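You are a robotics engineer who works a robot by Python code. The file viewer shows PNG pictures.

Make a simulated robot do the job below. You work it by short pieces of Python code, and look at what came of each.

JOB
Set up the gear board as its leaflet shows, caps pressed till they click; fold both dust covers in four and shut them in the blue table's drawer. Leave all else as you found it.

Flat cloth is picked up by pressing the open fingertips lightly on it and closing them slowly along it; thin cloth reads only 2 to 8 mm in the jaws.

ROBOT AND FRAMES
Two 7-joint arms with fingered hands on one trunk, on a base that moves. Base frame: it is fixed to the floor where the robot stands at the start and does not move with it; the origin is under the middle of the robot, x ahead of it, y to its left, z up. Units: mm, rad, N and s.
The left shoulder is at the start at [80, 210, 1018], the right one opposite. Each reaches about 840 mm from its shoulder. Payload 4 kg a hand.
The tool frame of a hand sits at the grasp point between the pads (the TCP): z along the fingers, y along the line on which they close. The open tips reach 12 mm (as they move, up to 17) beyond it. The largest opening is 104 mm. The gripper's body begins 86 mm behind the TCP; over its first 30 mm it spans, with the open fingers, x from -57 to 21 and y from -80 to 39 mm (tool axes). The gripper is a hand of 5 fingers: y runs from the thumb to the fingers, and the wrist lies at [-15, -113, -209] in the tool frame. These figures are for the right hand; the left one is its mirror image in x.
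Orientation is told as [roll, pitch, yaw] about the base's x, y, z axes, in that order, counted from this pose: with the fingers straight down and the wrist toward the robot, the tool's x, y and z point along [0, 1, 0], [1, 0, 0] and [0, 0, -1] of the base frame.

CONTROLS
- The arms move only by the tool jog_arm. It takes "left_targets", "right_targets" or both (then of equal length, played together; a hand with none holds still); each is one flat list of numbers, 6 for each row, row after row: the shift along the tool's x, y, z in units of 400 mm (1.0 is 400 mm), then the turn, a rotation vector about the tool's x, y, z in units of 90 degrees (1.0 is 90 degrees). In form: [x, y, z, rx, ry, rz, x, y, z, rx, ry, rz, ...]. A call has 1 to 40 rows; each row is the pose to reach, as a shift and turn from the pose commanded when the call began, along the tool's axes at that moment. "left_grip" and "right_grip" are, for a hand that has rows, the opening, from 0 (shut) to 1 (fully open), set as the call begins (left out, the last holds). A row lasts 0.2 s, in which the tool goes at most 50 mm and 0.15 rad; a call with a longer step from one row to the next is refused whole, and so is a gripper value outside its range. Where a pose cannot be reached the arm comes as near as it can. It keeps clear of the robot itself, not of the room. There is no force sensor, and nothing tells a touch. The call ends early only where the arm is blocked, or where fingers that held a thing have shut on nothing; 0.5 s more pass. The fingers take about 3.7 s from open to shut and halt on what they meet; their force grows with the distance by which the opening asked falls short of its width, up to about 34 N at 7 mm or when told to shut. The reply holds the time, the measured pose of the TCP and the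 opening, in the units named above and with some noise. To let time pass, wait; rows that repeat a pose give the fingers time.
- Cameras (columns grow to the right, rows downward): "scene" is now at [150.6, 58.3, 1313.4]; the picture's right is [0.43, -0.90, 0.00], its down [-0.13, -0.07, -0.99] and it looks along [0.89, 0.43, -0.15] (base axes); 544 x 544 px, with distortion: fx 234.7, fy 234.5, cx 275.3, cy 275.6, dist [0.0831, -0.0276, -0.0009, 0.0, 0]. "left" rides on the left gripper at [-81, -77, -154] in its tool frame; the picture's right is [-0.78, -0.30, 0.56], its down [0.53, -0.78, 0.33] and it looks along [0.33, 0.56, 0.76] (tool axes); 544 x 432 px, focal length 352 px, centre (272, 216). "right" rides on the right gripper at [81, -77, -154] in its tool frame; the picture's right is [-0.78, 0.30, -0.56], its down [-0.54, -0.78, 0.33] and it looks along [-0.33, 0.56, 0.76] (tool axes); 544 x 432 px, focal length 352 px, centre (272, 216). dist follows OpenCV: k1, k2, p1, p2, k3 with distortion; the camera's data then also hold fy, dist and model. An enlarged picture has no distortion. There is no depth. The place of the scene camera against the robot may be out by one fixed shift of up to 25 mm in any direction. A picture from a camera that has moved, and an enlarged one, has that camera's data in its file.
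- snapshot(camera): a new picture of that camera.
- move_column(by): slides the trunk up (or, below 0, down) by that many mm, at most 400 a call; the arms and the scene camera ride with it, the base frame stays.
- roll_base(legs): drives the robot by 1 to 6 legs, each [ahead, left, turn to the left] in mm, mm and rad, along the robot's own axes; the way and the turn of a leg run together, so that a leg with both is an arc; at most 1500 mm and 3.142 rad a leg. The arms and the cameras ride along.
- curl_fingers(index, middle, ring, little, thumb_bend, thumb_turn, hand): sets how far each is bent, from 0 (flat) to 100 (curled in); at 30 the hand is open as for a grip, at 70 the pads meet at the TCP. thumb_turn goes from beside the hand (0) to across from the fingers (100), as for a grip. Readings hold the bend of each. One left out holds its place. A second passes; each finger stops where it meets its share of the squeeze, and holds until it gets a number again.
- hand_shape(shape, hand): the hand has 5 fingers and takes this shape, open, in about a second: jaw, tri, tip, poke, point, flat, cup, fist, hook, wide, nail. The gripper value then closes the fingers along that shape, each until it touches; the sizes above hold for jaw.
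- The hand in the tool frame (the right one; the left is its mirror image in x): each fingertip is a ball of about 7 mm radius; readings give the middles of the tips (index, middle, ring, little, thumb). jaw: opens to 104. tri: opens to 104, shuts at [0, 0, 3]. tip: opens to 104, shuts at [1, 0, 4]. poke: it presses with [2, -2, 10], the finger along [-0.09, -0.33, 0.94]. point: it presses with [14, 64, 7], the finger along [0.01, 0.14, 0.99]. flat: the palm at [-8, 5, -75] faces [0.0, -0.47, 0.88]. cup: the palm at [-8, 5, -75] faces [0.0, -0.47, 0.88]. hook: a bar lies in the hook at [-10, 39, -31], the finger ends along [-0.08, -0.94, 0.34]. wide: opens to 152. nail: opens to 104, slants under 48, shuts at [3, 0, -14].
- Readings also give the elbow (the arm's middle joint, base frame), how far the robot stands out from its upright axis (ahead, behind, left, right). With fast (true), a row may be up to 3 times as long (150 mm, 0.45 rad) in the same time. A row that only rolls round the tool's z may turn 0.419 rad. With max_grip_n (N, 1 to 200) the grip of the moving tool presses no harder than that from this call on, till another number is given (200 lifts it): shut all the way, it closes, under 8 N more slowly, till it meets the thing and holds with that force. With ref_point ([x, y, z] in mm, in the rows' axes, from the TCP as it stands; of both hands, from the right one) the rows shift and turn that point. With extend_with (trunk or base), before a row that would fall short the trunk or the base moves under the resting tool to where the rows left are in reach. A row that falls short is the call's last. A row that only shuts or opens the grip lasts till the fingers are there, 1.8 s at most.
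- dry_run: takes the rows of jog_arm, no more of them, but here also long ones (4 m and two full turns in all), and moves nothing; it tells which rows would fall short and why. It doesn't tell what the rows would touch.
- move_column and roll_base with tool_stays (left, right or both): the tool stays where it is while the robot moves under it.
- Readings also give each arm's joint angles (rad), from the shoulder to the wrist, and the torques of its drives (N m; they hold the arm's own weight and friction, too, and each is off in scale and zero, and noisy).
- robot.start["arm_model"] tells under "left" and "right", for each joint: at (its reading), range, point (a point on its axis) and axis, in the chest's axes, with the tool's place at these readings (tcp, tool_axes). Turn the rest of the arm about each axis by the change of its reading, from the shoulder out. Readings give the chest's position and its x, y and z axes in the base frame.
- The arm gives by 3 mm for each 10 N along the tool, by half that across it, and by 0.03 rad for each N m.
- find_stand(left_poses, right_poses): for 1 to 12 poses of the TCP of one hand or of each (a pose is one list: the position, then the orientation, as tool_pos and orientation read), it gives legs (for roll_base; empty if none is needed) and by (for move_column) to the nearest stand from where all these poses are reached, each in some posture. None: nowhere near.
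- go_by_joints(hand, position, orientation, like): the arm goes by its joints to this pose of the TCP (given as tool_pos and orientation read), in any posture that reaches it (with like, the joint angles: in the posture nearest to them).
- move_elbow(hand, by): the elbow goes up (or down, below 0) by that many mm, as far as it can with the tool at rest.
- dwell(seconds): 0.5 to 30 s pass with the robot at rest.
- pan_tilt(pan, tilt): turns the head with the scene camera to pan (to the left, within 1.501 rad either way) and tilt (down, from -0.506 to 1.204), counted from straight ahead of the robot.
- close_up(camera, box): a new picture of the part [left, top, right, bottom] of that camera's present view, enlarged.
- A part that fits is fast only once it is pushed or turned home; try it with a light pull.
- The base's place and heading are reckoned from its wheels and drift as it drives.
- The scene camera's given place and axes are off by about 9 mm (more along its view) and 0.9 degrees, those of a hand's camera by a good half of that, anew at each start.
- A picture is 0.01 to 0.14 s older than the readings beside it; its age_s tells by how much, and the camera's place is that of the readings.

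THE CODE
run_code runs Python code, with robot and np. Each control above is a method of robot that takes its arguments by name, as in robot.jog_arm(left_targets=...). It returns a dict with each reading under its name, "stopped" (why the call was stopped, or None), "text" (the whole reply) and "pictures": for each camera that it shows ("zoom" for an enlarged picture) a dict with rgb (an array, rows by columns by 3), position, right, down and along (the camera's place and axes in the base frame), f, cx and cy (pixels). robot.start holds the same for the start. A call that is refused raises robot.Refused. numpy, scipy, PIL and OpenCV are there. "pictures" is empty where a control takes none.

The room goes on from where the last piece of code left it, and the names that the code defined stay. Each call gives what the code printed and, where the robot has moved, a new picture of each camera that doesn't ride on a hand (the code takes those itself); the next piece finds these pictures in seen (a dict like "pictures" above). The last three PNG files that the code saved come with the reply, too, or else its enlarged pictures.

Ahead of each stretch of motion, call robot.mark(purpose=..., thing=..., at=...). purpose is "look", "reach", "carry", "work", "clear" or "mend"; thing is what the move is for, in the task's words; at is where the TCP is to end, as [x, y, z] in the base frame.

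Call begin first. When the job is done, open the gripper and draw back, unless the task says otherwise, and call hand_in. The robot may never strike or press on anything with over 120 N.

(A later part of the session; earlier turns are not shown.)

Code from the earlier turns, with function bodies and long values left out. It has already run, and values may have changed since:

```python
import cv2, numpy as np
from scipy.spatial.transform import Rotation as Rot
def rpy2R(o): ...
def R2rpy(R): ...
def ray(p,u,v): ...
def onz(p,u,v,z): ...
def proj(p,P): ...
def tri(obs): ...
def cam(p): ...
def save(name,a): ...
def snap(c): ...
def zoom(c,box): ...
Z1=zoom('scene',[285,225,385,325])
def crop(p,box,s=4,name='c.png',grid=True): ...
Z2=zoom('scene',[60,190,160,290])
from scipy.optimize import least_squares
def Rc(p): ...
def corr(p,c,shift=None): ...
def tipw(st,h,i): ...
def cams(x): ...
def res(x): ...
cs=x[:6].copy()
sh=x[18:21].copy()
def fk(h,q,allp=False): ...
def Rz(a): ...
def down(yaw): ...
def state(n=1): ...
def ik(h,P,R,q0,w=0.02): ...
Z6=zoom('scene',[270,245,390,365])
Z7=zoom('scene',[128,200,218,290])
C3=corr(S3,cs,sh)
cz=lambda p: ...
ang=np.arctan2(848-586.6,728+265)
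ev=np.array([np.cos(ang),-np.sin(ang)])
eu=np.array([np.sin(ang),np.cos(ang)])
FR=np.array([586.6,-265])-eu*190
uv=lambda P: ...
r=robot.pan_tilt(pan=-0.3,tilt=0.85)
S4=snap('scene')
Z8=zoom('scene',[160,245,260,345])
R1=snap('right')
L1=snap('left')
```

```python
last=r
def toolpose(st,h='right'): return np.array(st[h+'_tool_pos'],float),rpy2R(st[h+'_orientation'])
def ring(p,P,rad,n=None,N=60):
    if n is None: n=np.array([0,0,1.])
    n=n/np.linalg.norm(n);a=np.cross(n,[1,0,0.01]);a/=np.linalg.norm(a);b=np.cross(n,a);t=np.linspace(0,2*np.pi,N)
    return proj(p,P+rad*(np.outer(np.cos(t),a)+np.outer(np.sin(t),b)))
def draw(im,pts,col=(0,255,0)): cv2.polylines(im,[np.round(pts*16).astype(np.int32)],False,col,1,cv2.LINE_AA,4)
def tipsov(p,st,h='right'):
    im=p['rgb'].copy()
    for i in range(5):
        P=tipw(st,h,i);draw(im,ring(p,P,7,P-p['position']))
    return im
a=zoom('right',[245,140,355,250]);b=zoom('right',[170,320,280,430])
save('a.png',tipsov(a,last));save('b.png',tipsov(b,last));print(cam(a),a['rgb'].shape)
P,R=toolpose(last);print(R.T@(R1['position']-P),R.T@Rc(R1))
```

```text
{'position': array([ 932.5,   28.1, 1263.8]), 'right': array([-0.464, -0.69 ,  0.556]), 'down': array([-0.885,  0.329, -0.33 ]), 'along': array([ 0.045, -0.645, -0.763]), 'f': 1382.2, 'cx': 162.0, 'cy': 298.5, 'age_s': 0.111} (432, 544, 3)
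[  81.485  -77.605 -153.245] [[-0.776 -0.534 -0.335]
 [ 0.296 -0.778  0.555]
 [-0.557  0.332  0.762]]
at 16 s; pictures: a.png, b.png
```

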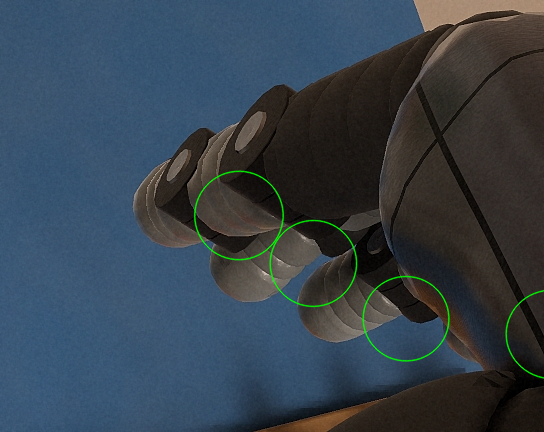

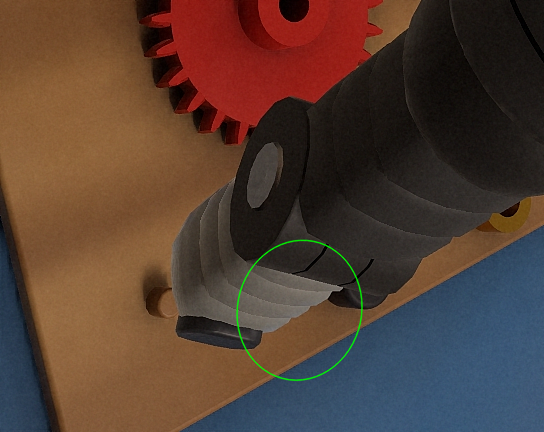

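```python
ps=[snap('right') for i in range(12)]
print(np.array([np.r_[p['position'],Rot.from_matrix(Rc(p)@Rc(ps[0]).T).as_rotvec()*1000] for p in ps]))
print(repr(ps[0]['right'].tolist()))
ZF1,ZF2=a,b;stF=last
def mkrows(P0,R0_,wps,v=200,w=0.6,blend=40,acc=500):
    """wps: list of (P,R). smooth path, rows every 0.2 s"""
    Ps=[np.array(P0,float)]+[np.array(p,float) for p,_ in wps];Rs=[R0_]+[r for _,r in wps]
    k=v/w;S=[0]
    for i in range(1,len(Ps)):
        S.append(S[-1]+max(np.linalg.norm(Ps[i]-Ps[i-1]),k*Rot.from_matrix(Rs[i-1].T@Rs[i]).magnitude(),1e-3))
    S=np.array(S);Lt=S[-1]
    from scipy.spatial.transform import Slerp
    sl=Slerp(S,Rot.from_matrix(np.array(Rs)));Pa=np.array(Ps)
    def at(s):
        b=min(blend,s,Lt-s);ss=np.clip(s+np.linspace(-b,b,15),0,Lt)
        return np.array([np.interp(ss,S,Pa[:,j]).mean() for j in range(3)]),sl(ss).mean().as_matrix()
    vp=min(v,np.sqrt(Lt*acc));ta=vp/acc;T=Lt/vp+ta;n=max(1,int(np.ceil(T/.2)));out=[]
    for i in range(1,n+1):
        t=T*i/n;s=.5*acc*t*t if t<ta else (Lt-.5*acc*(T-t)**2 if t>T-ta else vp*(t-ta/2))
        out.append(at(min(max(s,0),Lt)))
    return out
def torows(P0,R0_,poses): return [float(x) for P,R in poses for x in np.r_[R0_.T@(P-P0)/400,Rot.from_matrix(R0_.T@R).as_rotvec()/(np.pi/2)]]
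def brief(r,hs=('right',)):
    for h in hs:
        print(h,'pos',r[h+'_tool_pos'],'ori',r[h+'_orientation'],'w',r[h+'_width'],'elbow',r[h+'_elbow'],'stopped',r['stopped'],'t',r['clock'])
def go(wps,h='right',grip=None,dry=False,hold=0,quiet=False,start=None,kw={},**k):
    global last
    P0,R0_=toolpose(last,h) if start is None else start
    poses=mkrows(P0,R0_,wps,**k);poses+=[poses[-1]]*hold
    a={h+'_targets':torows(P0,R0_,poses)}
    if dry: return robot.dry_run(**a)['text']
    if grip is not None: a[h+'_grip']=float(grip)
    last=robot.jog_arm(**a,**kw)
    if not quiet: brief(last,(h,))
    return last
print(go([((800,-120,1020),down(-1.4))],dry=True))
```

```text
[[ 932.5   28.1 1263.8    0.     0.     0. ]
 [ 932.5   28.1 1263.8    0.     0.     0. ]
 [ 932.5   28.1 1263.8    0.     0.     0. ]
 [ 932.5   28.1 1263.8    0.     0.     0. ]
 [ 932.5   28.1 1263.8    0.     0.     0. ]
 [ 932.5   28.1 1263.8    0.     0.     0. ]
 [ 932.5   28.1 1263.8    0.     0.     0. ]
 [ 932.5   28.1 1263.8    0.     0.     0. ]
 [ 932.5   28.1 1263.8    0.     0.     0. ]
 [ 932.5   28.1 1263.8    0.     0.     0. ]
 [ 932.5   28.1 1263.8    0.     0.     0. ]
 [ 932.5   28.1 1263.8    0.     0.     0. ]]
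[-0.4642, -0.6895, 0.556]
every row is in reach
right fingertips at the last pose, as now bent (base frame): [[816.0, -176.0, 1017.0], [799.0, -180.0, 1016.0], [782.0, -183.0, 1020.0], [767.0, -183.0, 1039.0], [790.0, -62.0, 1018.0]]
at 16 s; pictures: scene
```

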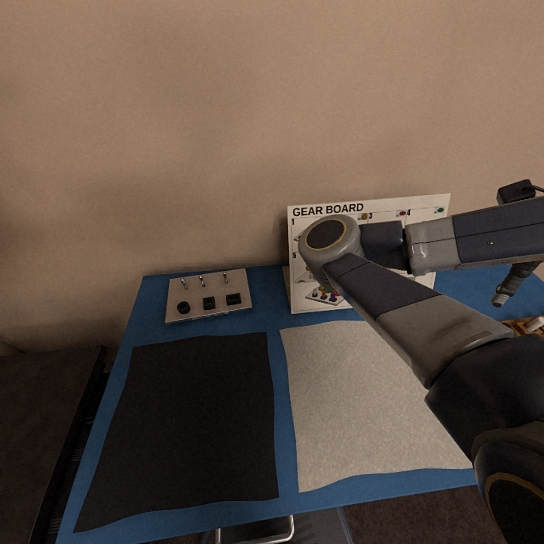

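```python
VA=[zoom('right',[120,250,300,393]),zoom('right',[120,330,248,432]),zoom('right',[0,120,200,279]),zoom('right',[180,60,360,203])]
robot.mark(purpose='reach',thing='first spacer',at=[775,-125,990])
go([((775,-125,990),down(-1.42))])
print(last['right_joint angles'])
R2=snap('right');save('a.png',R2['rgb']);save('b.png',VA[0]['rgb'])
```

```text
right pos [775.0, -124.8, 990.1] ori [0.0, -0.004, -1.421] w 103.6 elbow [985.0, 145.0, 1125.0] stopped None t 18.0
[0.209, 1.175, 1.588, 2.238, -0.677, -1.473, -1.04]
at 18 s; pictures: scene, a.png, b.png
```

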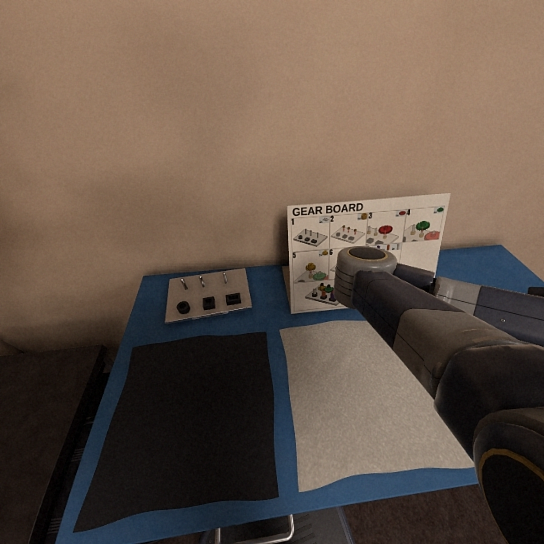

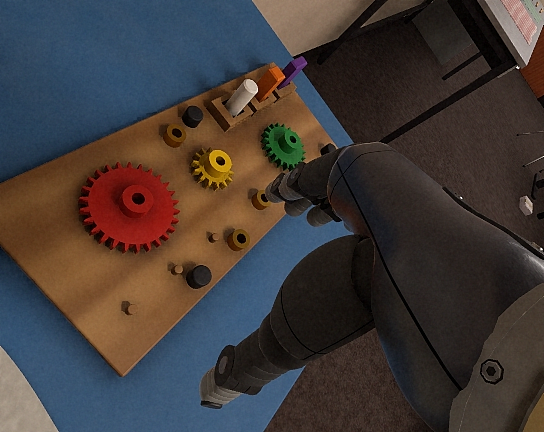

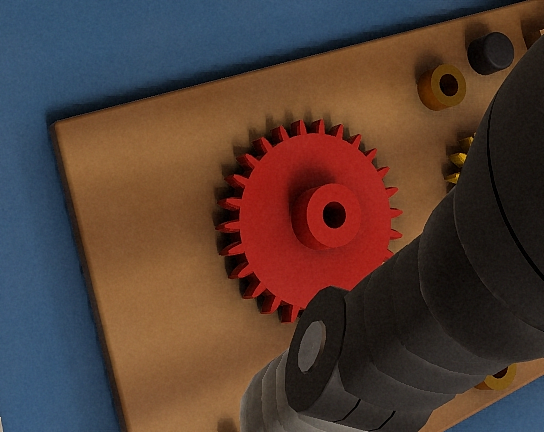

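```python
def zc(c,u,v,s=6):
    W,H=(544,544) if c=='scene' else (544,432)
    w=int(np.ceil(W/s));h=int(np.ceil(H/s));l=int(np.clip(round(u-w/2),0,W-w));t=int(np.clip(round(v-h/2),0,H-h))
    return zoom(c,[l,t,l+w,t+h])
def mosaic(ps,name='a.png',cols=2):
    ims=[p['rgb'] if isinstance(p,dict) else p for p in ps];H=max(i.shape[0] for i in ims);W=max(i.shape[1] for i in ims)
    rows=(len(ims)+cols-1)//cols;M=np.zeros((rows*H,cols*W,3),np.uint8)
    for k,i in enumerate(ims): M[k//cols*H:k//cols*H+i.shape[0],k%cols*W:k%cols*W+i.shape[1]]=i
    save(name,M)
VB=[zc('right',130,207,4),zc('right',195,142,4.5),zc('right',215,255,5),zc('right',260,100,4.5),zc('right',280,165,5),zc('right',125,340,4.5)]
stB=last
mosaic(VB[:4],'a.png');mosaic(VB[4:]+VA[1:3],'b.png')
```

```text
at 18 s; pictures: a.png, b.png
```

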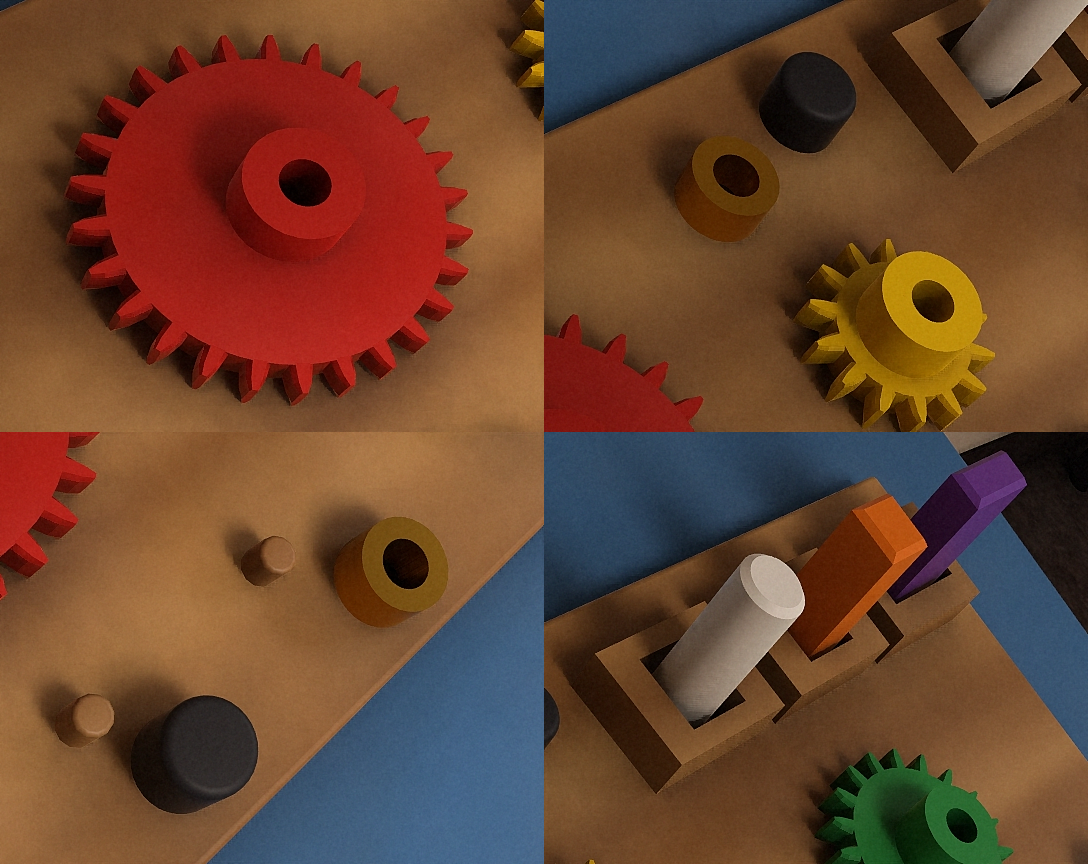

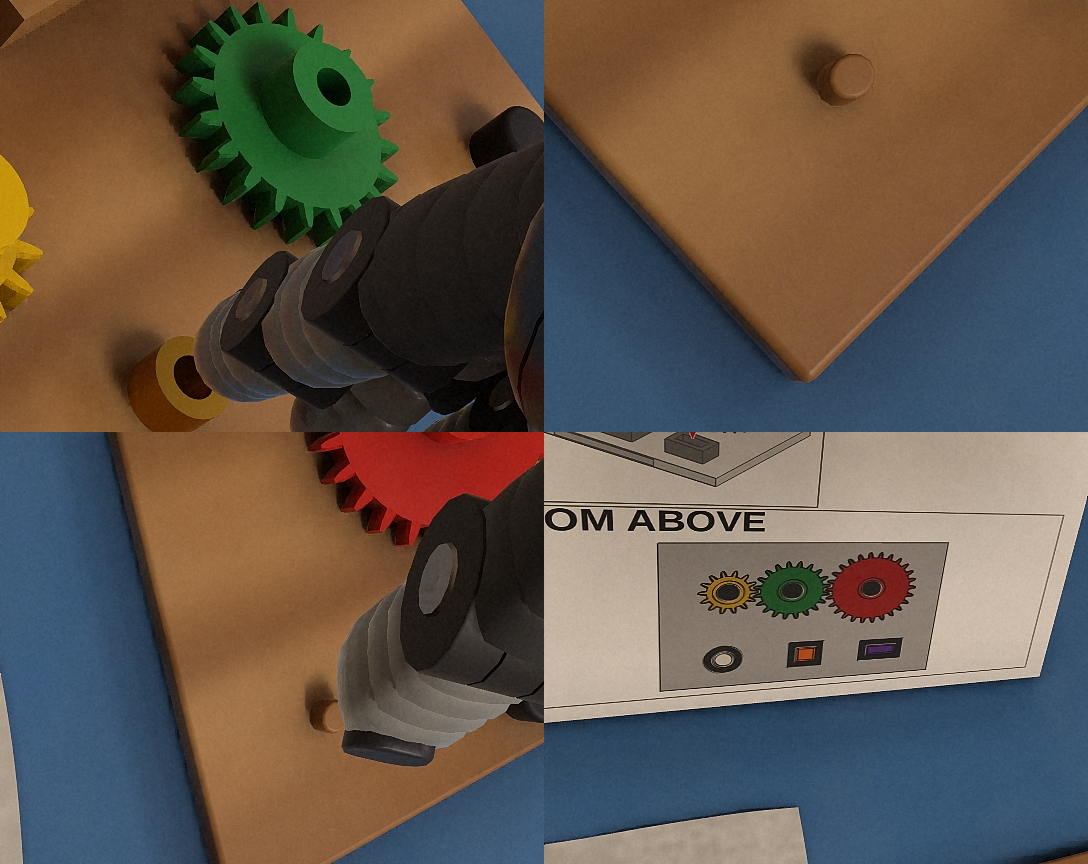

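```python
from scipy.ndimage import map_coordinates,gaussian_filter
def fitc(p,u,v,rad,z,rng=(7,3,2),arc=None,n=np.array([0,0,1.]),fixr=False,im=None,pol=0):
    """fit a level circle's edge; returns centre pixel, radius/distance"""
    A=gaussian_filter(p['rgb'].astype(float),(0.7,0.7,0));P=onz(p,u,v,z);N=90
    t=np.linspace(0,2*np.pi,N,endpoint=False);a=np.cross(n,[0,1,0.]);a/=np.linalg.norm(a);b=np.cross(n,a)
    E=np.outer(np.cos(t),a)+np.outer(np.sin(t),b);x=np.array([P[0],P[1],rad])
    pts=lambda x:proj(p,np.array([x[0],x[1],z])+x[2]*E)
    for g in rng:
        q=pts(x);T=np.roll(q,-1,0)-np.roll(q,1,0);Nn=np.c_[T[:,1],-T[:,0]];Nn/=np.linalg.norm(Nn,axis=1)[:,None]
        c=q.mean(0);Nn*=np.sign(((q-c)*Nn).sum(1))[:,None]
        s=np.arange(-g-.5,g+.6,.25);X=q[:,None,:]+s[None,:,None]*Nn[:,None,:]
        I=np.stack([map_coordinates(A[...,k],[X[...,1]-.5*HALF,X[...,0]-.5*HALF],order=1,mode='nearest') for k in range(3)],-1)
        D=I[:,4:]-I[:,:-4];G=np.linalg.norm(D,axis=2) if pol==0 else np.maximum(pol*D.sum(2),0)/1.7
        k=G.argmax(1);off=s[2:-2][k];w=np.minimum(G.max(1)/8,1)
        if arc is not None:
            an=np.degrees(np.arctan2(q[:,1]-c[1],q[:,0]-c[0]));w=w*(((an-arc[0])%360)<=((arc[1]-arc[0])%360))
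        w=w*(q[:,0]>2)*(q[:,1]>2)*(q[:,0]<A.shape[1]-3)*(q[:,1]<A.shape[0]-3)
        Q=q+off[:,None]*Nn
        x=least_squares(lambda y:np.r_[w*((pts(y)-Q)*Nn).sum(1),(y[2]-rad)*(300 if fixr else 0.01)],x,loss='cauchy',f_scale=.7).x
    e=np.abs(((pts(x)-Q)*Nn).sum(1))[w>.3];P=np.array([x[0],x[1],z])
    if im is not None: draw(im,np.r_[pts(x),pts(x)[:1]]-.5*HALF)
    return dict(uv=proj(p,P)[0],k=x[2]/np.linalg.norm(P-p['position']),P=P,r=x[2],ok=round(float((e<1).mean()),2))
HALF=1
print(cam(VB[0]))
OBS=[] # (name, view, picture, uv, k)
def obs(name,view,p,u,v,rad,z,im=None,h='right',**k):
    f=fitc(corr(p,CR[h]),u,v,rad,z,im=im,**k);OBS.append((name,view,cam(p),f['uv'],f['k']));print(name,view,f['uv'],round(f['r'],2),f['ok']);return f
CR={'right':np.array([7.,2,-2,0,.007,.008]),'left':np.zeros(6)}
ims=[p['rgb'].copy() for p in VB]+[VA[0]['rgb'].copy(),ZF2['rgb'].copy()]
obs('red','B',VB[0],305,182,4.6,875,ims[0]);obs('sp3','B',VB[1],192,175,4.8,860,ims[1]);obs('yel','B',VB[1],388,301,4.6,875,ims[1])
obs('sp1','B',VB[2],405,132,4.8,860,ims[2]);obs('grn','B',VB[4],334,87,4.6,875,ims[4]);obs('grn','B',VB[3],417,393,4.6,875,ims[3]);obs('st1','B',VB[5],310,75,3.5,858,ims[5])
obs('red','A',VA[0],334,215,4.6,875,ims[6],rng=(4,2));obs('sp3','A',VA[0],448,84,4.8,860,ims[6],rng=(4,2))
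obs('sp1','A',VA[0],499,372,4.8,860,ims[6],rng=(4,2),arc=(0,150),fixr=True)
mosaic([ims[i] for i in (0,1,2,6)],'a.png')
```

```text
{'position': array([ 843.7,  -35.3, 1143. ]), 'right': array([-0.723, -0.406,  0.559]), 'down': array([-0.645,  0.688, -0.334]), 'along': array([-0.248, -0.602, -0.759]), 'f': 1407.8, 'cx': 840.0, 'cy': 252.0, 'age_s': 0.115}
red B [305.499 182.636] 5.18 1.0
sp3 B [192.564 175.67 ] 5.23 1.0
yel B [389.255 301.138] 5.15 1.0
sp1 B [405.946 131.792] 5.22 1.0
grn B [333.967  86.803] 5.15 1.0
grn B [417.93  393.503] 5.15 1.0
st1 B [309.032  75.194] 3.6 0.69
red A [334.372 214.938] 5.15 1.0
sp3 A [448.948  85.081] 5.19 1.0
sp1 A [498.437 366.313] 4.8 0.92
at 18 s; pictures: a.png
```

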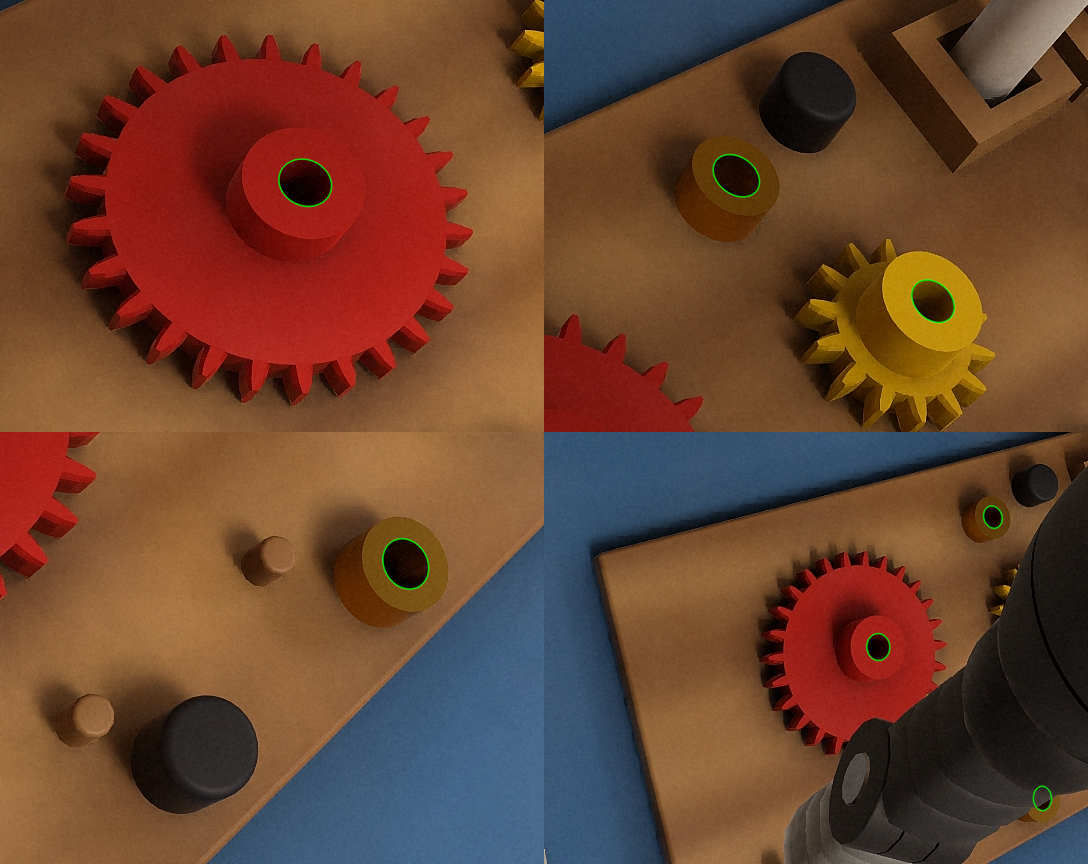

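```python
OBS=[o for o in OBS if not(o[0]=='sp1' and o[1]=='A') and o[0]!='st1']
TIPS=[(cam(ZF1),tipw(stF,'right',0),(177,204),5),(cam(ZF1),tipw(stF,'right',1),(252,259),5),(cam(ZF1),tipw(stF,'right',2),(340,300),5),(cam(ZF2),tipw(stF,'right',4),(225,295),20)]
SAMEZ=[['sp1','sp2','sp3'],['red','grn','yel'],['s1','s2','s3'],['c1','c2','c3']]
PT={}
def ba(verbose=True,sp=0.35,sr=0.0012):
    global PT
    names=sorted({o[0] for o in OBS});views=sorted({o[1] for o in OBS});nn=len(names)
    X0=[]
    for n in names:
        if n in PT: X0.append(PT[n]);continue
        o=[o for o in OBS if o[0]==n][0];c=corr(o[2],CR['right']);P=onz(c,*o[3],865);X0.append(np.r_[P,(o[4] or 0.01)*np.linalg.norm(P-c['position'])])
    def res(x):
        c=x[:6];X=x[6:6+4*nn].reshape(-1,4);D=x[6+4*nn:].reshape(-1,6);r=[]
        for n,v,p,uv,k in OBS:
            q=corr(p,c+D[views.index(v)]);P=X[names.index(n)]
            r+=list((proj(q,P[:3])[0]-uv)/(.6 if k else 1.5))
            if k: r.append((P[3]/np.linalg.norm(P[:3]-q['position'])-k)*p['f']/.25)
        for p,P,uv,s in TIPS: r+=list((proj(corr(p,c),P)[0]-uv)/s)
        r+=list(c/np.array([5,5,5,.008,.008,.008]))+list((D/np.array([sp]*3+[sr]*3)).ravel())+list((X[:,3]-np.array(X0)[:,3])*.01)
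        for g in SAMEZ:
            ii=[names.index(n) for n in g if n in names]
            if len(ii)>1: r+=list((X[ii,2]-X[ii,2].mean())/.3)+list((X[ii,3]-X[ii,3].mean())/.02)
        return np.array(r)
    s=least_squares(res,np.r_[CR['right'],np.ravel(X0),np.zeros(6*len(views))],x_scale='jac',loss='soft_l1',f_scale=2);x=s.x
    sd=np.sqrt(np.diag(np.linalg.pinv(s.jac.T@s.jac)))
    CR['right']=x[:6].copy();X=x[6:6+4*nn].reshape(-1,4);PT.update({n:X[i].copy() for i,n in enumerate(names)})
    global DV;DV={v:x[6+4*nn:].reshape(-1,6)[i] for i,v in enumerate(views)}
    if verbose:
        print('cost',round(s.cost,1),'cam',x[:3],x[3:6]*1000,'sd',sd[:3],sd[3:6]*1000)
        for i,n in enumerate(names): print(n,X[i].round(2),sd[6+4*i:9+4*i].round(1))
        print({v:np.r_[d[:3],d[3:]*1000].round(1).tolist() for v,d in DV.items()})
ba()
hc=lambda p,h='right':corr(p,CR[h])
z=PT['sp1'][2];im=VB[2]['rgb'].copy()
f=fitc(hc(VB[2]),405.9,131.8,10,z,im=im);print(f)
for dz in (10,12,14): draw(im,ring(hc(VB[2]),f['P']-[0,0,dz],f['r']),(255,0,dz*15))
save('a.png',cv2.resize(im[60:240,300:480],None,fx=4,fy=4))
```

```text
cost 4.4 cam [ 8.389  0.678 -2.628] [-4.84   6.35   2.565] sd [1.533 1.266 2.887] [5.19  6.437 5.136]
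grn [ 768.57 -373.41  866.47    5.32] [2.7 7.1 5.7]
red [ 852.75 -179.85  866.49    5.33] [1.2 3.8 5.7]
sp1 [ 754.26 -222.91  854.31    5.34] [2.2 4.1 5.4]
sp3 [ 870.12 -269.53  854.3     5.33] [1.5 4.8 5.4]
yel [ 819.92 -270.49  866.48    5.32] [1.7 5.2 5.7]
{'A': [0.0, 0.0, -0.0, -0.2, 0.0, -0.0], 'B': [-0.0, -0.0, 0.0, 0.1, -0.0, 0.0]}
{'uv': array([405.889, 131.833]), 'k': np.float64(0.0281336237950285), 'P': array([ 754.191, -222.847,  854.312]), 'r': np.float64(10.09576226174453), 'ok': 0.97}
at 18 s; pictures: a.png
```

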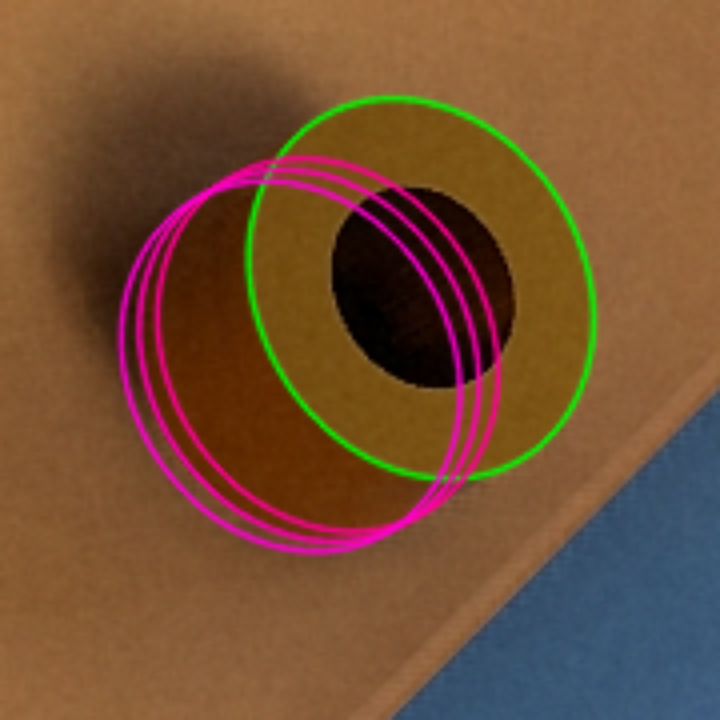

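```python
robot.mark(purpose='reach',thing='first spacer',at=[757,-221,853])
last=robot.hand_shape(shape='tri',hand='right');print(last['right_fingertips'],last['right_bend'],last['right_width'])
go([((757,-215,905),down(-1.42))],grip=0.42)
print(last['right_fingertips'],last['right_bend'],last['right_joint angles'])
R3=snap('right');save('a.png',tipsov(hc(R3),last))
```

```text
[[7.0, 57.8, 3.2], [-9.7, 58.4, 4.1], [-24.9, -8.0, -52.1], [-35.6, -9.0, -54.9], [-0.1, -59.2, 2.2]] [31.0, 30.0, 93.0, 92.0, 30.0, 97.0] 102.3
right pos [757.4, -215.1, 903.8] ori [0.003, 0.005, -1.421] w 42.5 elbow [950.0, 90.0, 1095.0] stopped None t 20.5
[[9.7, 27.9, 4.7], [-7.6, 29.1, 4.5], [-24.3, -7.0, -55.2], [-37.0, -8.4, -61.3], [-0.2, -29.5, 3.0]] [53.0, 53.0, 95.0, 96.0, 54.0, 100.0] [0.447, 1.054, 1.676, 1.817, -0.504, -1.246, -1.031]
at 21 s; pictures: scene, a.png
```

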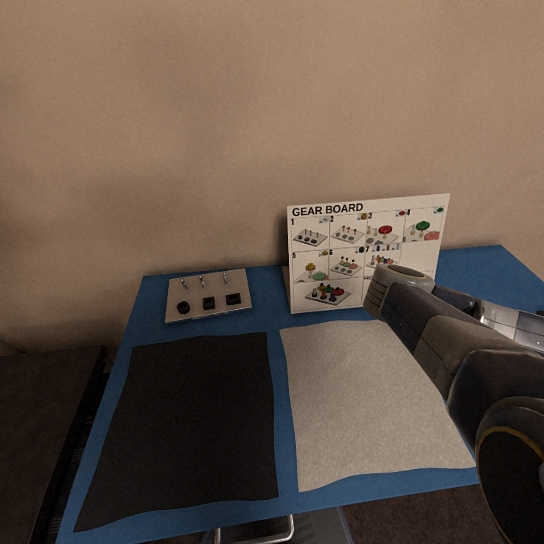

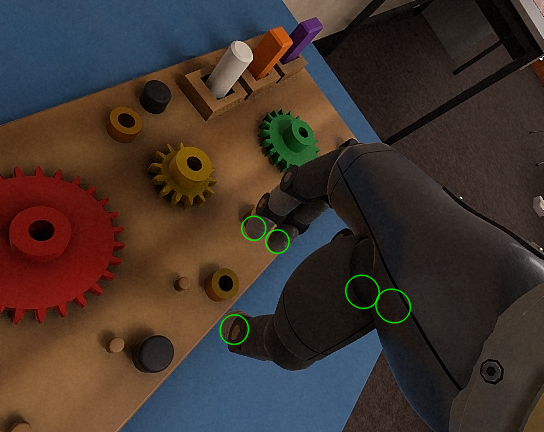

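```python
def autoobs(view,names,show='a.png',s=6,arcs={},rng=(14,5,2)):
    base=snap('right');ims=[];out={}
    for n in names:
        P=PT[n];u,v=proj(hc(base),P[:3])[0];p=zc('right',u,v,s);u,v=proj(hc(p),P[:3])[0];im=p['rgb'].copy()
        obs(n,view,p,u,v,P[3],P[2],im,rng=rng,arc=arcs.get(n));ims.append(im);out[n]=p
    mosaic(ims,show,3);return out
VC=autoobs('C',['red','sp3','yel','grn','sp1'],rng=(25,8,2))
stC=last
ZF3=zc('right',255,275,3);ZF4=zc('right',265,232,6);ZF5=zc('right',245,330,6)
VCp=[zc('right',235,75,4),zc('right',285,55,4),zc('right',150,350,5),zc('right',150,105,5)]
ba()
mosaic([tipsov(hc(q),last) for q in (ZF3,ZF4,ZF5)]+[ZF5],'b.png')
```

```text
red C [249.803 206.592] 5.42 1.0
sp3 C [278.536 206.84 ] 5.38 1.0
yel C [277.506 207.841] 5.39 1.0
grn C [276.891 212.125] 5.35 1.0
sp1 C [274.428 212.361] 5.41 1.0
cost 6.3 cam [ 7.046  1.455 -4.333] [-1.423 11.567  5.195] sd [0.897 0.897 2.567] [3.165 3.377 4.33 ]
grn [ 769.11 -371.95  870.24    5.31] [1.3 2.4 2.4]
red [ 853.32 -178.57  870.3     5.32] [0.9 1.9 2.3]
sp1 [ 755.52 -221.26  858.3     5.32] [1.1 1.9 2.4]
sp3 [ 870.4  -268.13  858.22    5.31] [1.  2.1 2.4]
yel [ 820.53 -268.91  870.27    5.31] [1.  2.  2.4]
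{'A': [0.0, 0.1, -0.0, -0.6, 0.1, -0.1], 'B': [-0.0, -0.2, -0.1, 0.6, -0.1, 0.6], 'C': [-0.1, 0.1, 0.1, 0.0, -0.0, -0.5]}
at 21 s; pictures: a.png, b.png
```

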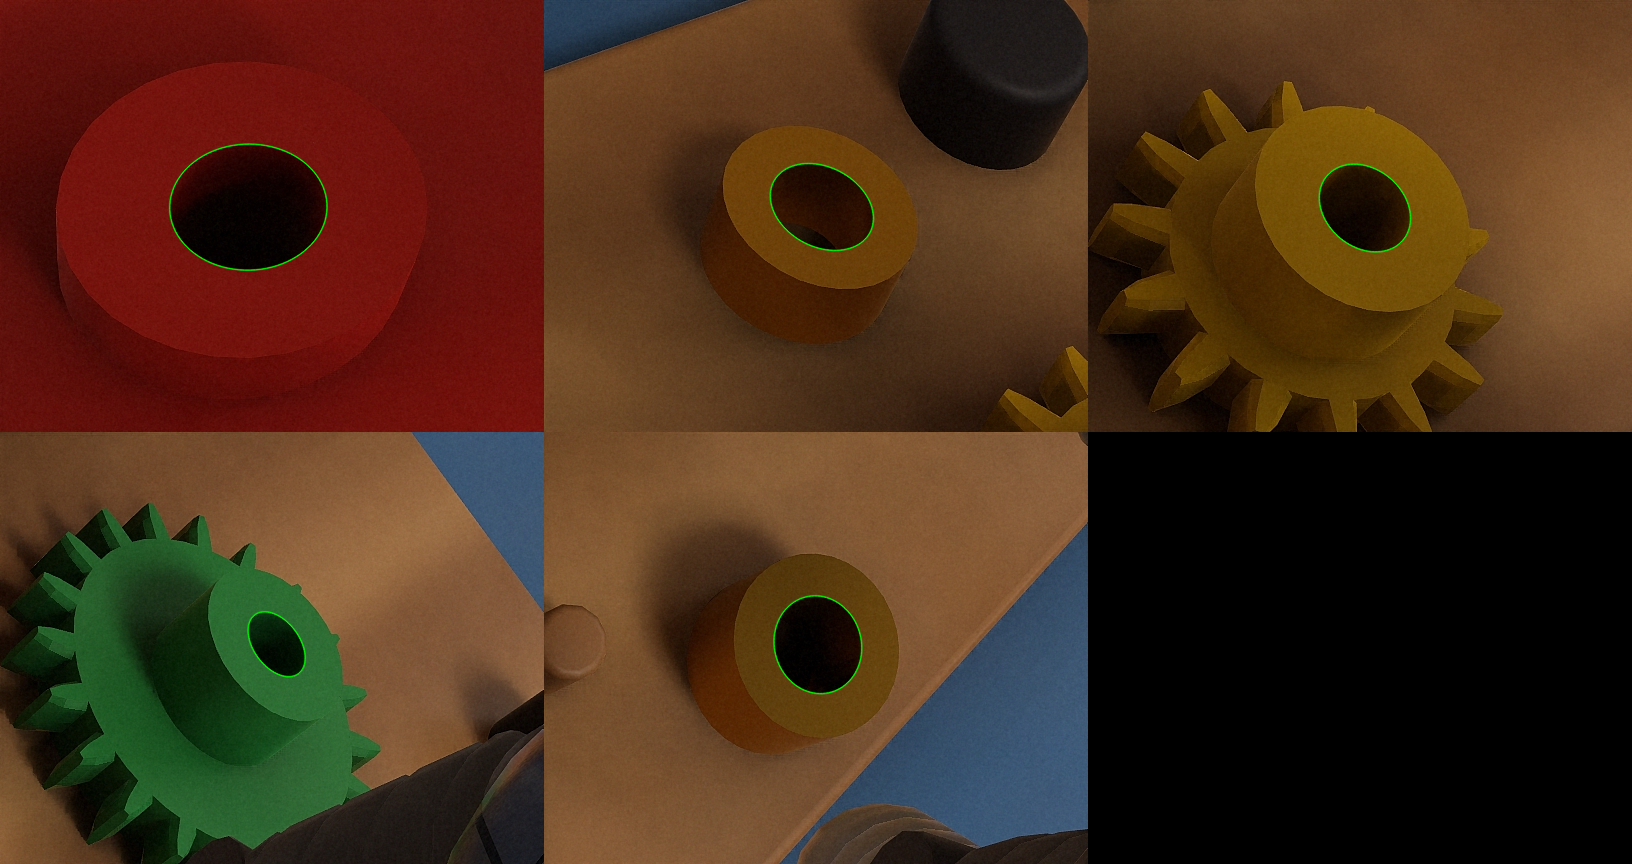

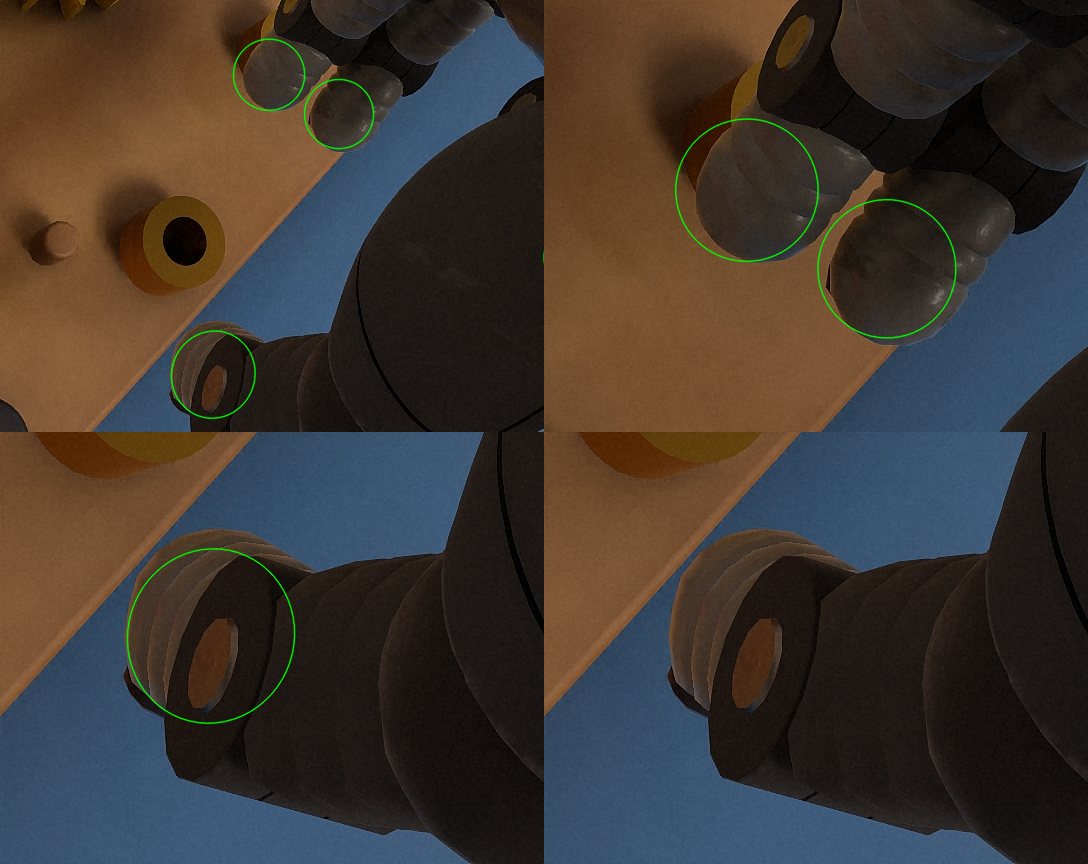

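```python
TIPS+=[(cam(ZF4),tipw(stC,'right',0),(218,198),8),(cam(ZF4),tipw(stC,'right',1),(350,277),8),(cam(ZF5),tipw(stC,'right',4),(214,192),12)]
ba()
def tcp_for(Pc,R,off): return np.array(Pc)-R@np.array(off)
Rg=down(-1.42);Pc=PT['sp1'][:3]
T=tcp_for(Pc,Rg,[0.7,1.2,0]);T[2]=Pc[2]+0.5;print(T)
go([(T+[0,0,15],Rg),(T,Rg)],grip=0.31,v=100,blend=8)
print(last['right_fingertips'],last['right_joint torques'])
a=zc('right',268,278,3);save('a.png',tipsov(hc(a),last))
```

```text
cost 8.7 cam [ 6.575  1.412 -5.748] [-0.12  11.664  5.074] sd [0.774 0.7   2.078] [2.865 3.242 4.175]
grn [ 770.09 -371.25  871.27    5.31] [1.2 2.  2.1]
red [ 854.16 -177.71  871.32    5.32] [0.8 1.5 2. ]
sp1 [ 756.44 -220.44  859.37    5.31] [1.  1.5 2.1]
sp3 [ 871.31 -267.26  859.29    5.31] [0.9 1.7 2.1]
yel [ 821.45 -268.08  871.3     5.31] [0.9 1.7 2.1]
{'A': [0.0, 0.1, -0.0, -0.4, 0.1, -0.1], 'B': [0.0, -0.1, -0.0, 0.4, -0.0, 0.6], 'C': [-0.0, 0.1, 0.0, 0.0, -0.0, -0.4]}
[ 755.569 -219.362  859.871]
right pos [755.8, -218.9, 861.9] ori [0.0, -0.004, -1.419] w 33.0 elbow [941.0, 97.0, 1077.0] stopped None t 21.7
[[9.6, 22.3, 4.3], [-8.9, 22.8, 3.9], [-25.2, -7.6, -55.8], [-35.9, -8.3, -61.8], [0.3, -23.7, 3.7]] [-0.4, 6.59, -3.39, 2.95, 0.26, 0.2, -0.01]
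at 22 s; pictures: scene, a.png
```

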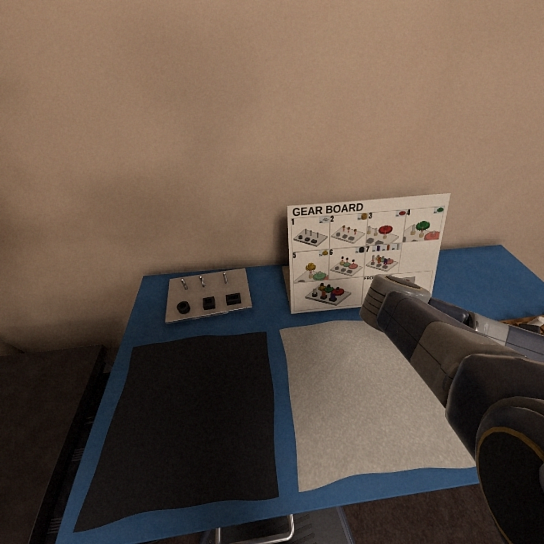

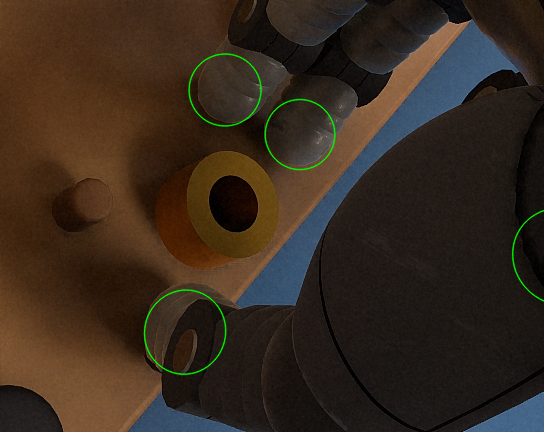

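```python
VD=autoobs('D',['sp3','yel','grn','sp1'],rng=(25,8,2));stD=last
ba()
P,R=toolpose(last);print(R.T@(PT['sp1'][:3]-P))
a=zc('right',240,315,6);b=zc('right',262,245,6);mosaic([a,b],'b.png')
print(stC['right_joint torques'],last['right_joint torques'])
```

```text
sp3 D [272.109 215.957] 5.32 1.0
yel D [274.222 218.952] 5.34 1.0
grn D [275.4   219.445] 5.31 1.0
sp1 D [270.537 221.198] 5.34 1.0
cost 9.3 cam [ 6.557  1.307 -5.755] [-0.62  11.745  4.927] sd [0.645 0.617 2.046] [2.381 2.573 3.925]
grn [ 770.05 -370.78  871.55    5.3 ] [1.1 1.7 1.9]
red [ 854.07 -177.54  871.6     5.31] [0.7 1.4 1.9]
sp1 [ 756.45 -220.19  859.66    5.32] [0.8 1.3 1.9]
sp3 [ 871.17 -266.98  859.56    5.31] [0.8 1.5 1.9]
yel [ 821.37 -267.75  871.62    5.31] [0.8 1.5 1.9]
{'A': [0.0, 0.1, -0.0, -0.4, 0.1, -0.0], 'B': [0.0, -0.1, -0.0, 0.3, 0.0, 0.7], 'C': [-0.0, 0.1, -0.1, -0.1, 0.0, -0.3], 'D': [-0.0, -0.1, 0.1, 0.2, -0.1, -0.2]}
[0.443 1.369 2.244]
[-0.5, 7.9, -4.59, 3.58, 0.74, 0.45, 0.06] [-0.4, 6.59, -3.39, 2.95, 0.26, 0.2, -0.01]
at 22 s; pictures: a.png, b.png
```

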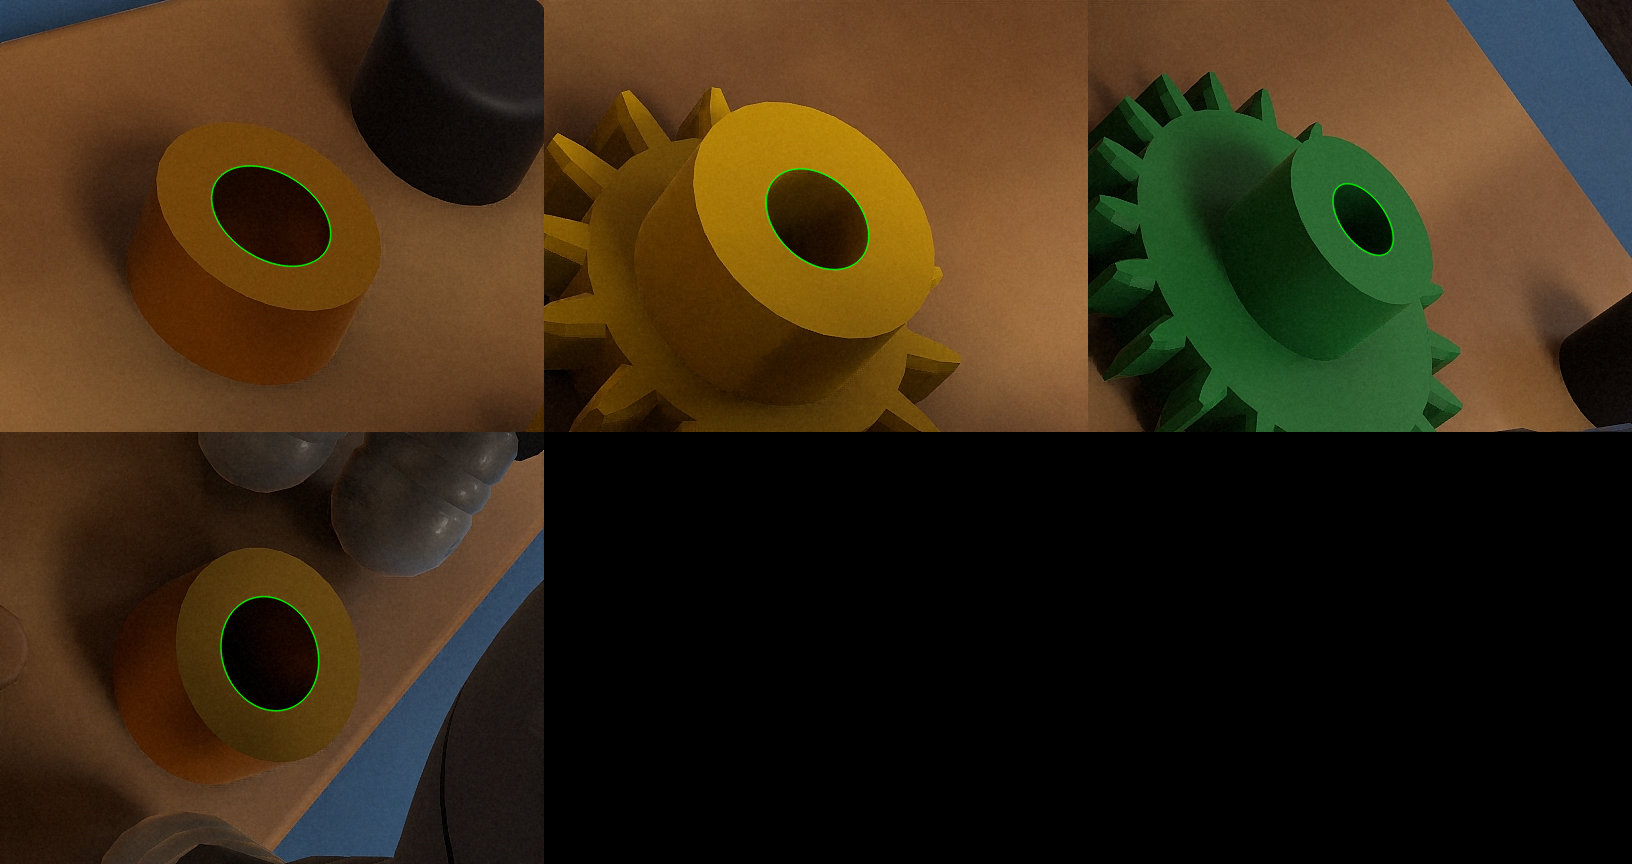

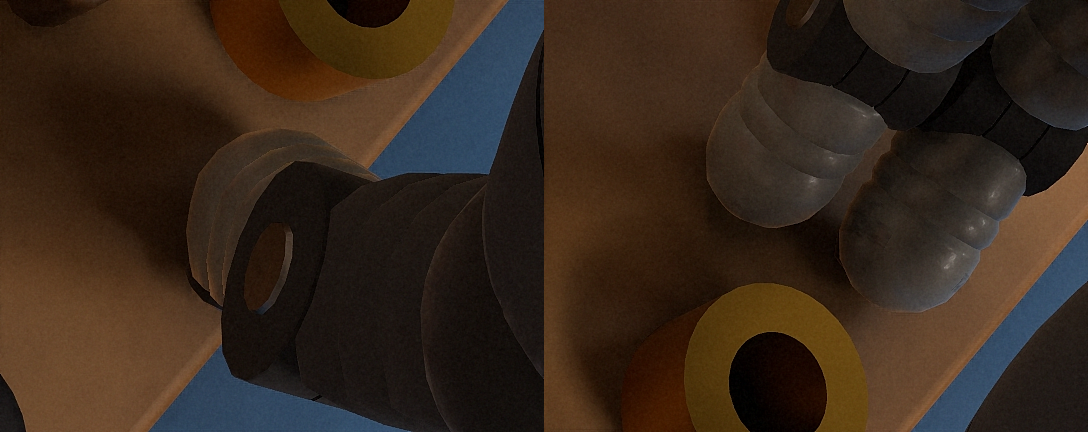

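```python
def grip(g,h='right',n=1,**kw):
    global last
    last=robot.jog_arm(**{h+'_targets':[0.]*6*n,h+'_grip':float(g)},**kw);brief(last,(h,));print(last[h+'_fingertips']);return last
grip(0,max_grip_n=10)
print(last['right_joint torques'])
a=zc('right',268,278,5);save('a.png',a['rgb'])
```

```text
right pos [755.5, -218.5, 861.9] ori [-0.002, -0.002, -1.419] w 12.5 elbow [941.0, 97.0, 1077.0] stopped None t 23.4
[[9.6, 10.5, 4.3], [-9.2, 8.9, 3.1], [-25.3, -7.3, -59.3], [-35.8, -6.8, -65.1], [0.1, -15.8, 3.7]]
[-0.29, 7.31, -3.95, 2.58, 0.53, 0.31, 0.05]
at 23 s; pictures: scene, a.png
```

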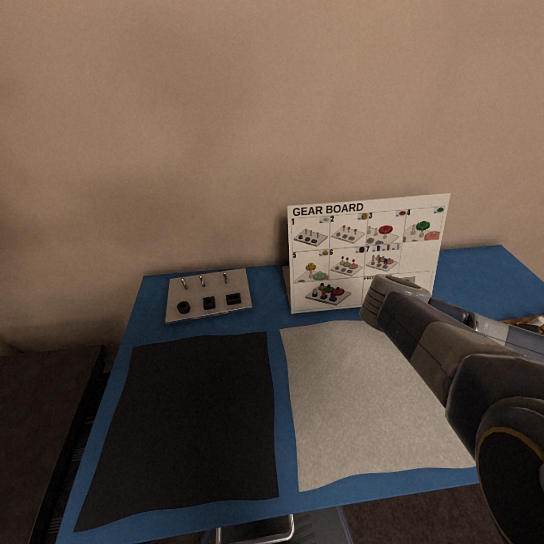

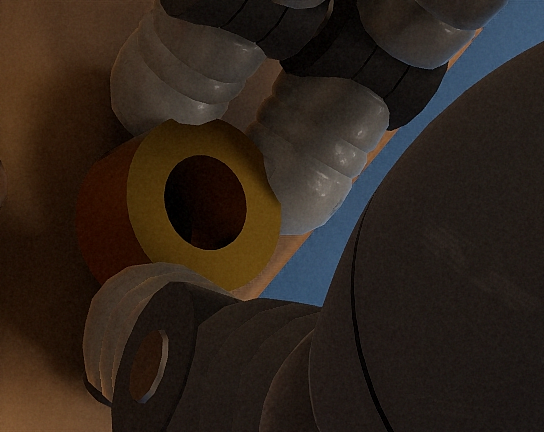

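```python
def edges(A,q,g,pol=0):
    T=np.roll(q,-1,0)-np.roll(q,1,0);Nn=np.c_[T[:,1],-T[:,0]];Nn/=np.linalg.norm(Nn,axis=1)[:,None]
    c=q.mean(0);Nn*=np.sign(((q-c)*Nn).sum(1))[:,None]
    s=np.arange(-g-.5,g+.6,.25);X=q[:,None,:]+s[None,:,None]*Nn[:,None,:]
    I=np.stack([map_coordinates(A[...,k],[X[...,1]-.5,X[...,0]-.5],order=1,mode='nearest') for k in range(3)],-1)
    D=I[:,4:]-I[:,:-4];G=np.linalg.norm(D,axis=2) if pol==0 else np.maximum(pol*D.sum(2),0)/1.7
    off=s[2:-2][G.argmax(1)];w=np.minimum(G.max(1)/8,1)*(q[:,0]>2)*(q[:,1]>2)*(q[:,0]<A.shape[1]-3)*(q[:,1]<A.shape[0]-3)
    return q+off[:,None]*Nn,Nn,w,np.degrees(np.arctan2(q[:,1]-c[1],q[:,0]-c[0]))
def inarc(an,arcs):
    if arcs is None: return np.ones(len(an))
    return np.any([((an-a)%360)<=((b-a)%360) for a,b in arcs],0)*1.
def fit5(p,P0,circs,rng=(10,4,2,2),im=None,tilt0=(0,0),st=.2,zprior=None):
    """circs: (radius, dz along axis, arcs). returns centre and axis tilt (rad about x,y)"""
    A=gaussian_filter(p['rgb'].astype(float),(0.7,0.7,0));t=np.linspace(0,2*np.pi,120,endpoint=False);E=np.c_[np.cos(t),np.sin(t),0*t]
    x=np.r_[P0,tilt0]
    def pts(x,c): return proj(p,x[:3]+(c[0]*E+[0,0,c[1]])@Rot.from_rotvec([x[3],x[4],0]).as_matrix().T)
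    for it,g in enumerate(rng):
        M=[]
        for c in circs:
            Q,Nn,w,an=edges(A,pts(x,c),g,c[3] if len(c)>3 else 0);M.append((Q,Nn,w*inarc(an,c[2])))
        f=lambda y:np.concatenate([w*((pts(y,c)-Q)*Nn).sum(1) for c,(Q,Nn,w) in zip(circs,M)])
        x=least_squares(lambda y:np.r_[f(y),(y[3:]-tilt0)/(st if it else .003),(y[2]-P0[2])/((zprior or 30) if it else .1)],x,loss='cauchy',f_scale=.7,x_scale=[1,1,1,.02,.02]).x
    e=np.abs(f(x))[np.concatenate([m[2] for m in M])>.3]
    if im is not None:
        for c in circs: q=pts(x,c);draw(im,np.r_[q,q[:1]]-.5)
    return x[:3],Rot.from_rotvec([x[3],x[4],0]).apply([0,0,1.]),round(float((e<1).mean()),2)
def intool(X,n=None,st=None,h='right'):
    P,R=toolpose(st or last,h);return R.T@(X-P) if n is None else (R.T@(X-P),R.T@n)
im=VD['sp1']['rgb'].copy();X,n,ok=fit5(hc(VD['sp1']),PT['sp1'][:3],[(5.31,0,None),(10.0,0,None)],im=im);print('before',X,n,ok)
im2=a['rgb'].copy();X,n,ok=fit5(hc(a),onz(hc(a),205,202,859.6),[(5.31,0,None)],im=im2);print('gripped',X,n,ok,intool(X,n))
robot.mark(purpose='carry',thing='first spacer',at=[1300,350,930])
P,R=toolpose(last);go([(P+[0,0,45],R)],v=120)
print(last['right_fingertips'])
a=zc('right',255,275,6);im3=a['rgb'].copy();X,n,ok=fit5(hc(a),X+[0,0,toolpose(last)[0][2]-P[2]],[(5.31,0,None)],im=im3,rng=(20,8,3,2));print('lifted',X,n,ok,intool(X,n))
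mosaic([im,im2,im3],'a.png',3)
```

```text
before [ 756.585 -219.773  860.259] [ 0.003 -0.002  1.   ] 1.0
gripped [ 756.236 -218.742  860.542] [ 0.019 -0.     1.   ] 1.0 (array([0.693, 0.348, 1.357]), array([ 0.017,  0.005, -1.   ]))
right pos [755.2, -219.2, 905.2] ori [-0.002, -0.002, -1.419] w 12.5 elbow [949.0, 87.0, 1095.0] stopped None t 24.7
[[8.6, 12.3, 4.2], [-9.1, 9.9, 3.1], [-25.1, -4.5, -64.8], [-35.7, -4.8, -71.0], [0.1, -15.8, 3.7]]
lifted [ 755.671 -219.712  904.017] [ 0.002 -0.004  1.   ] 1.0 (array([0.39 , 0.575, 1.183]), array([-0.   ,  0.006, -1.   ]))
at 25 s; pictures: scene, a.png
```

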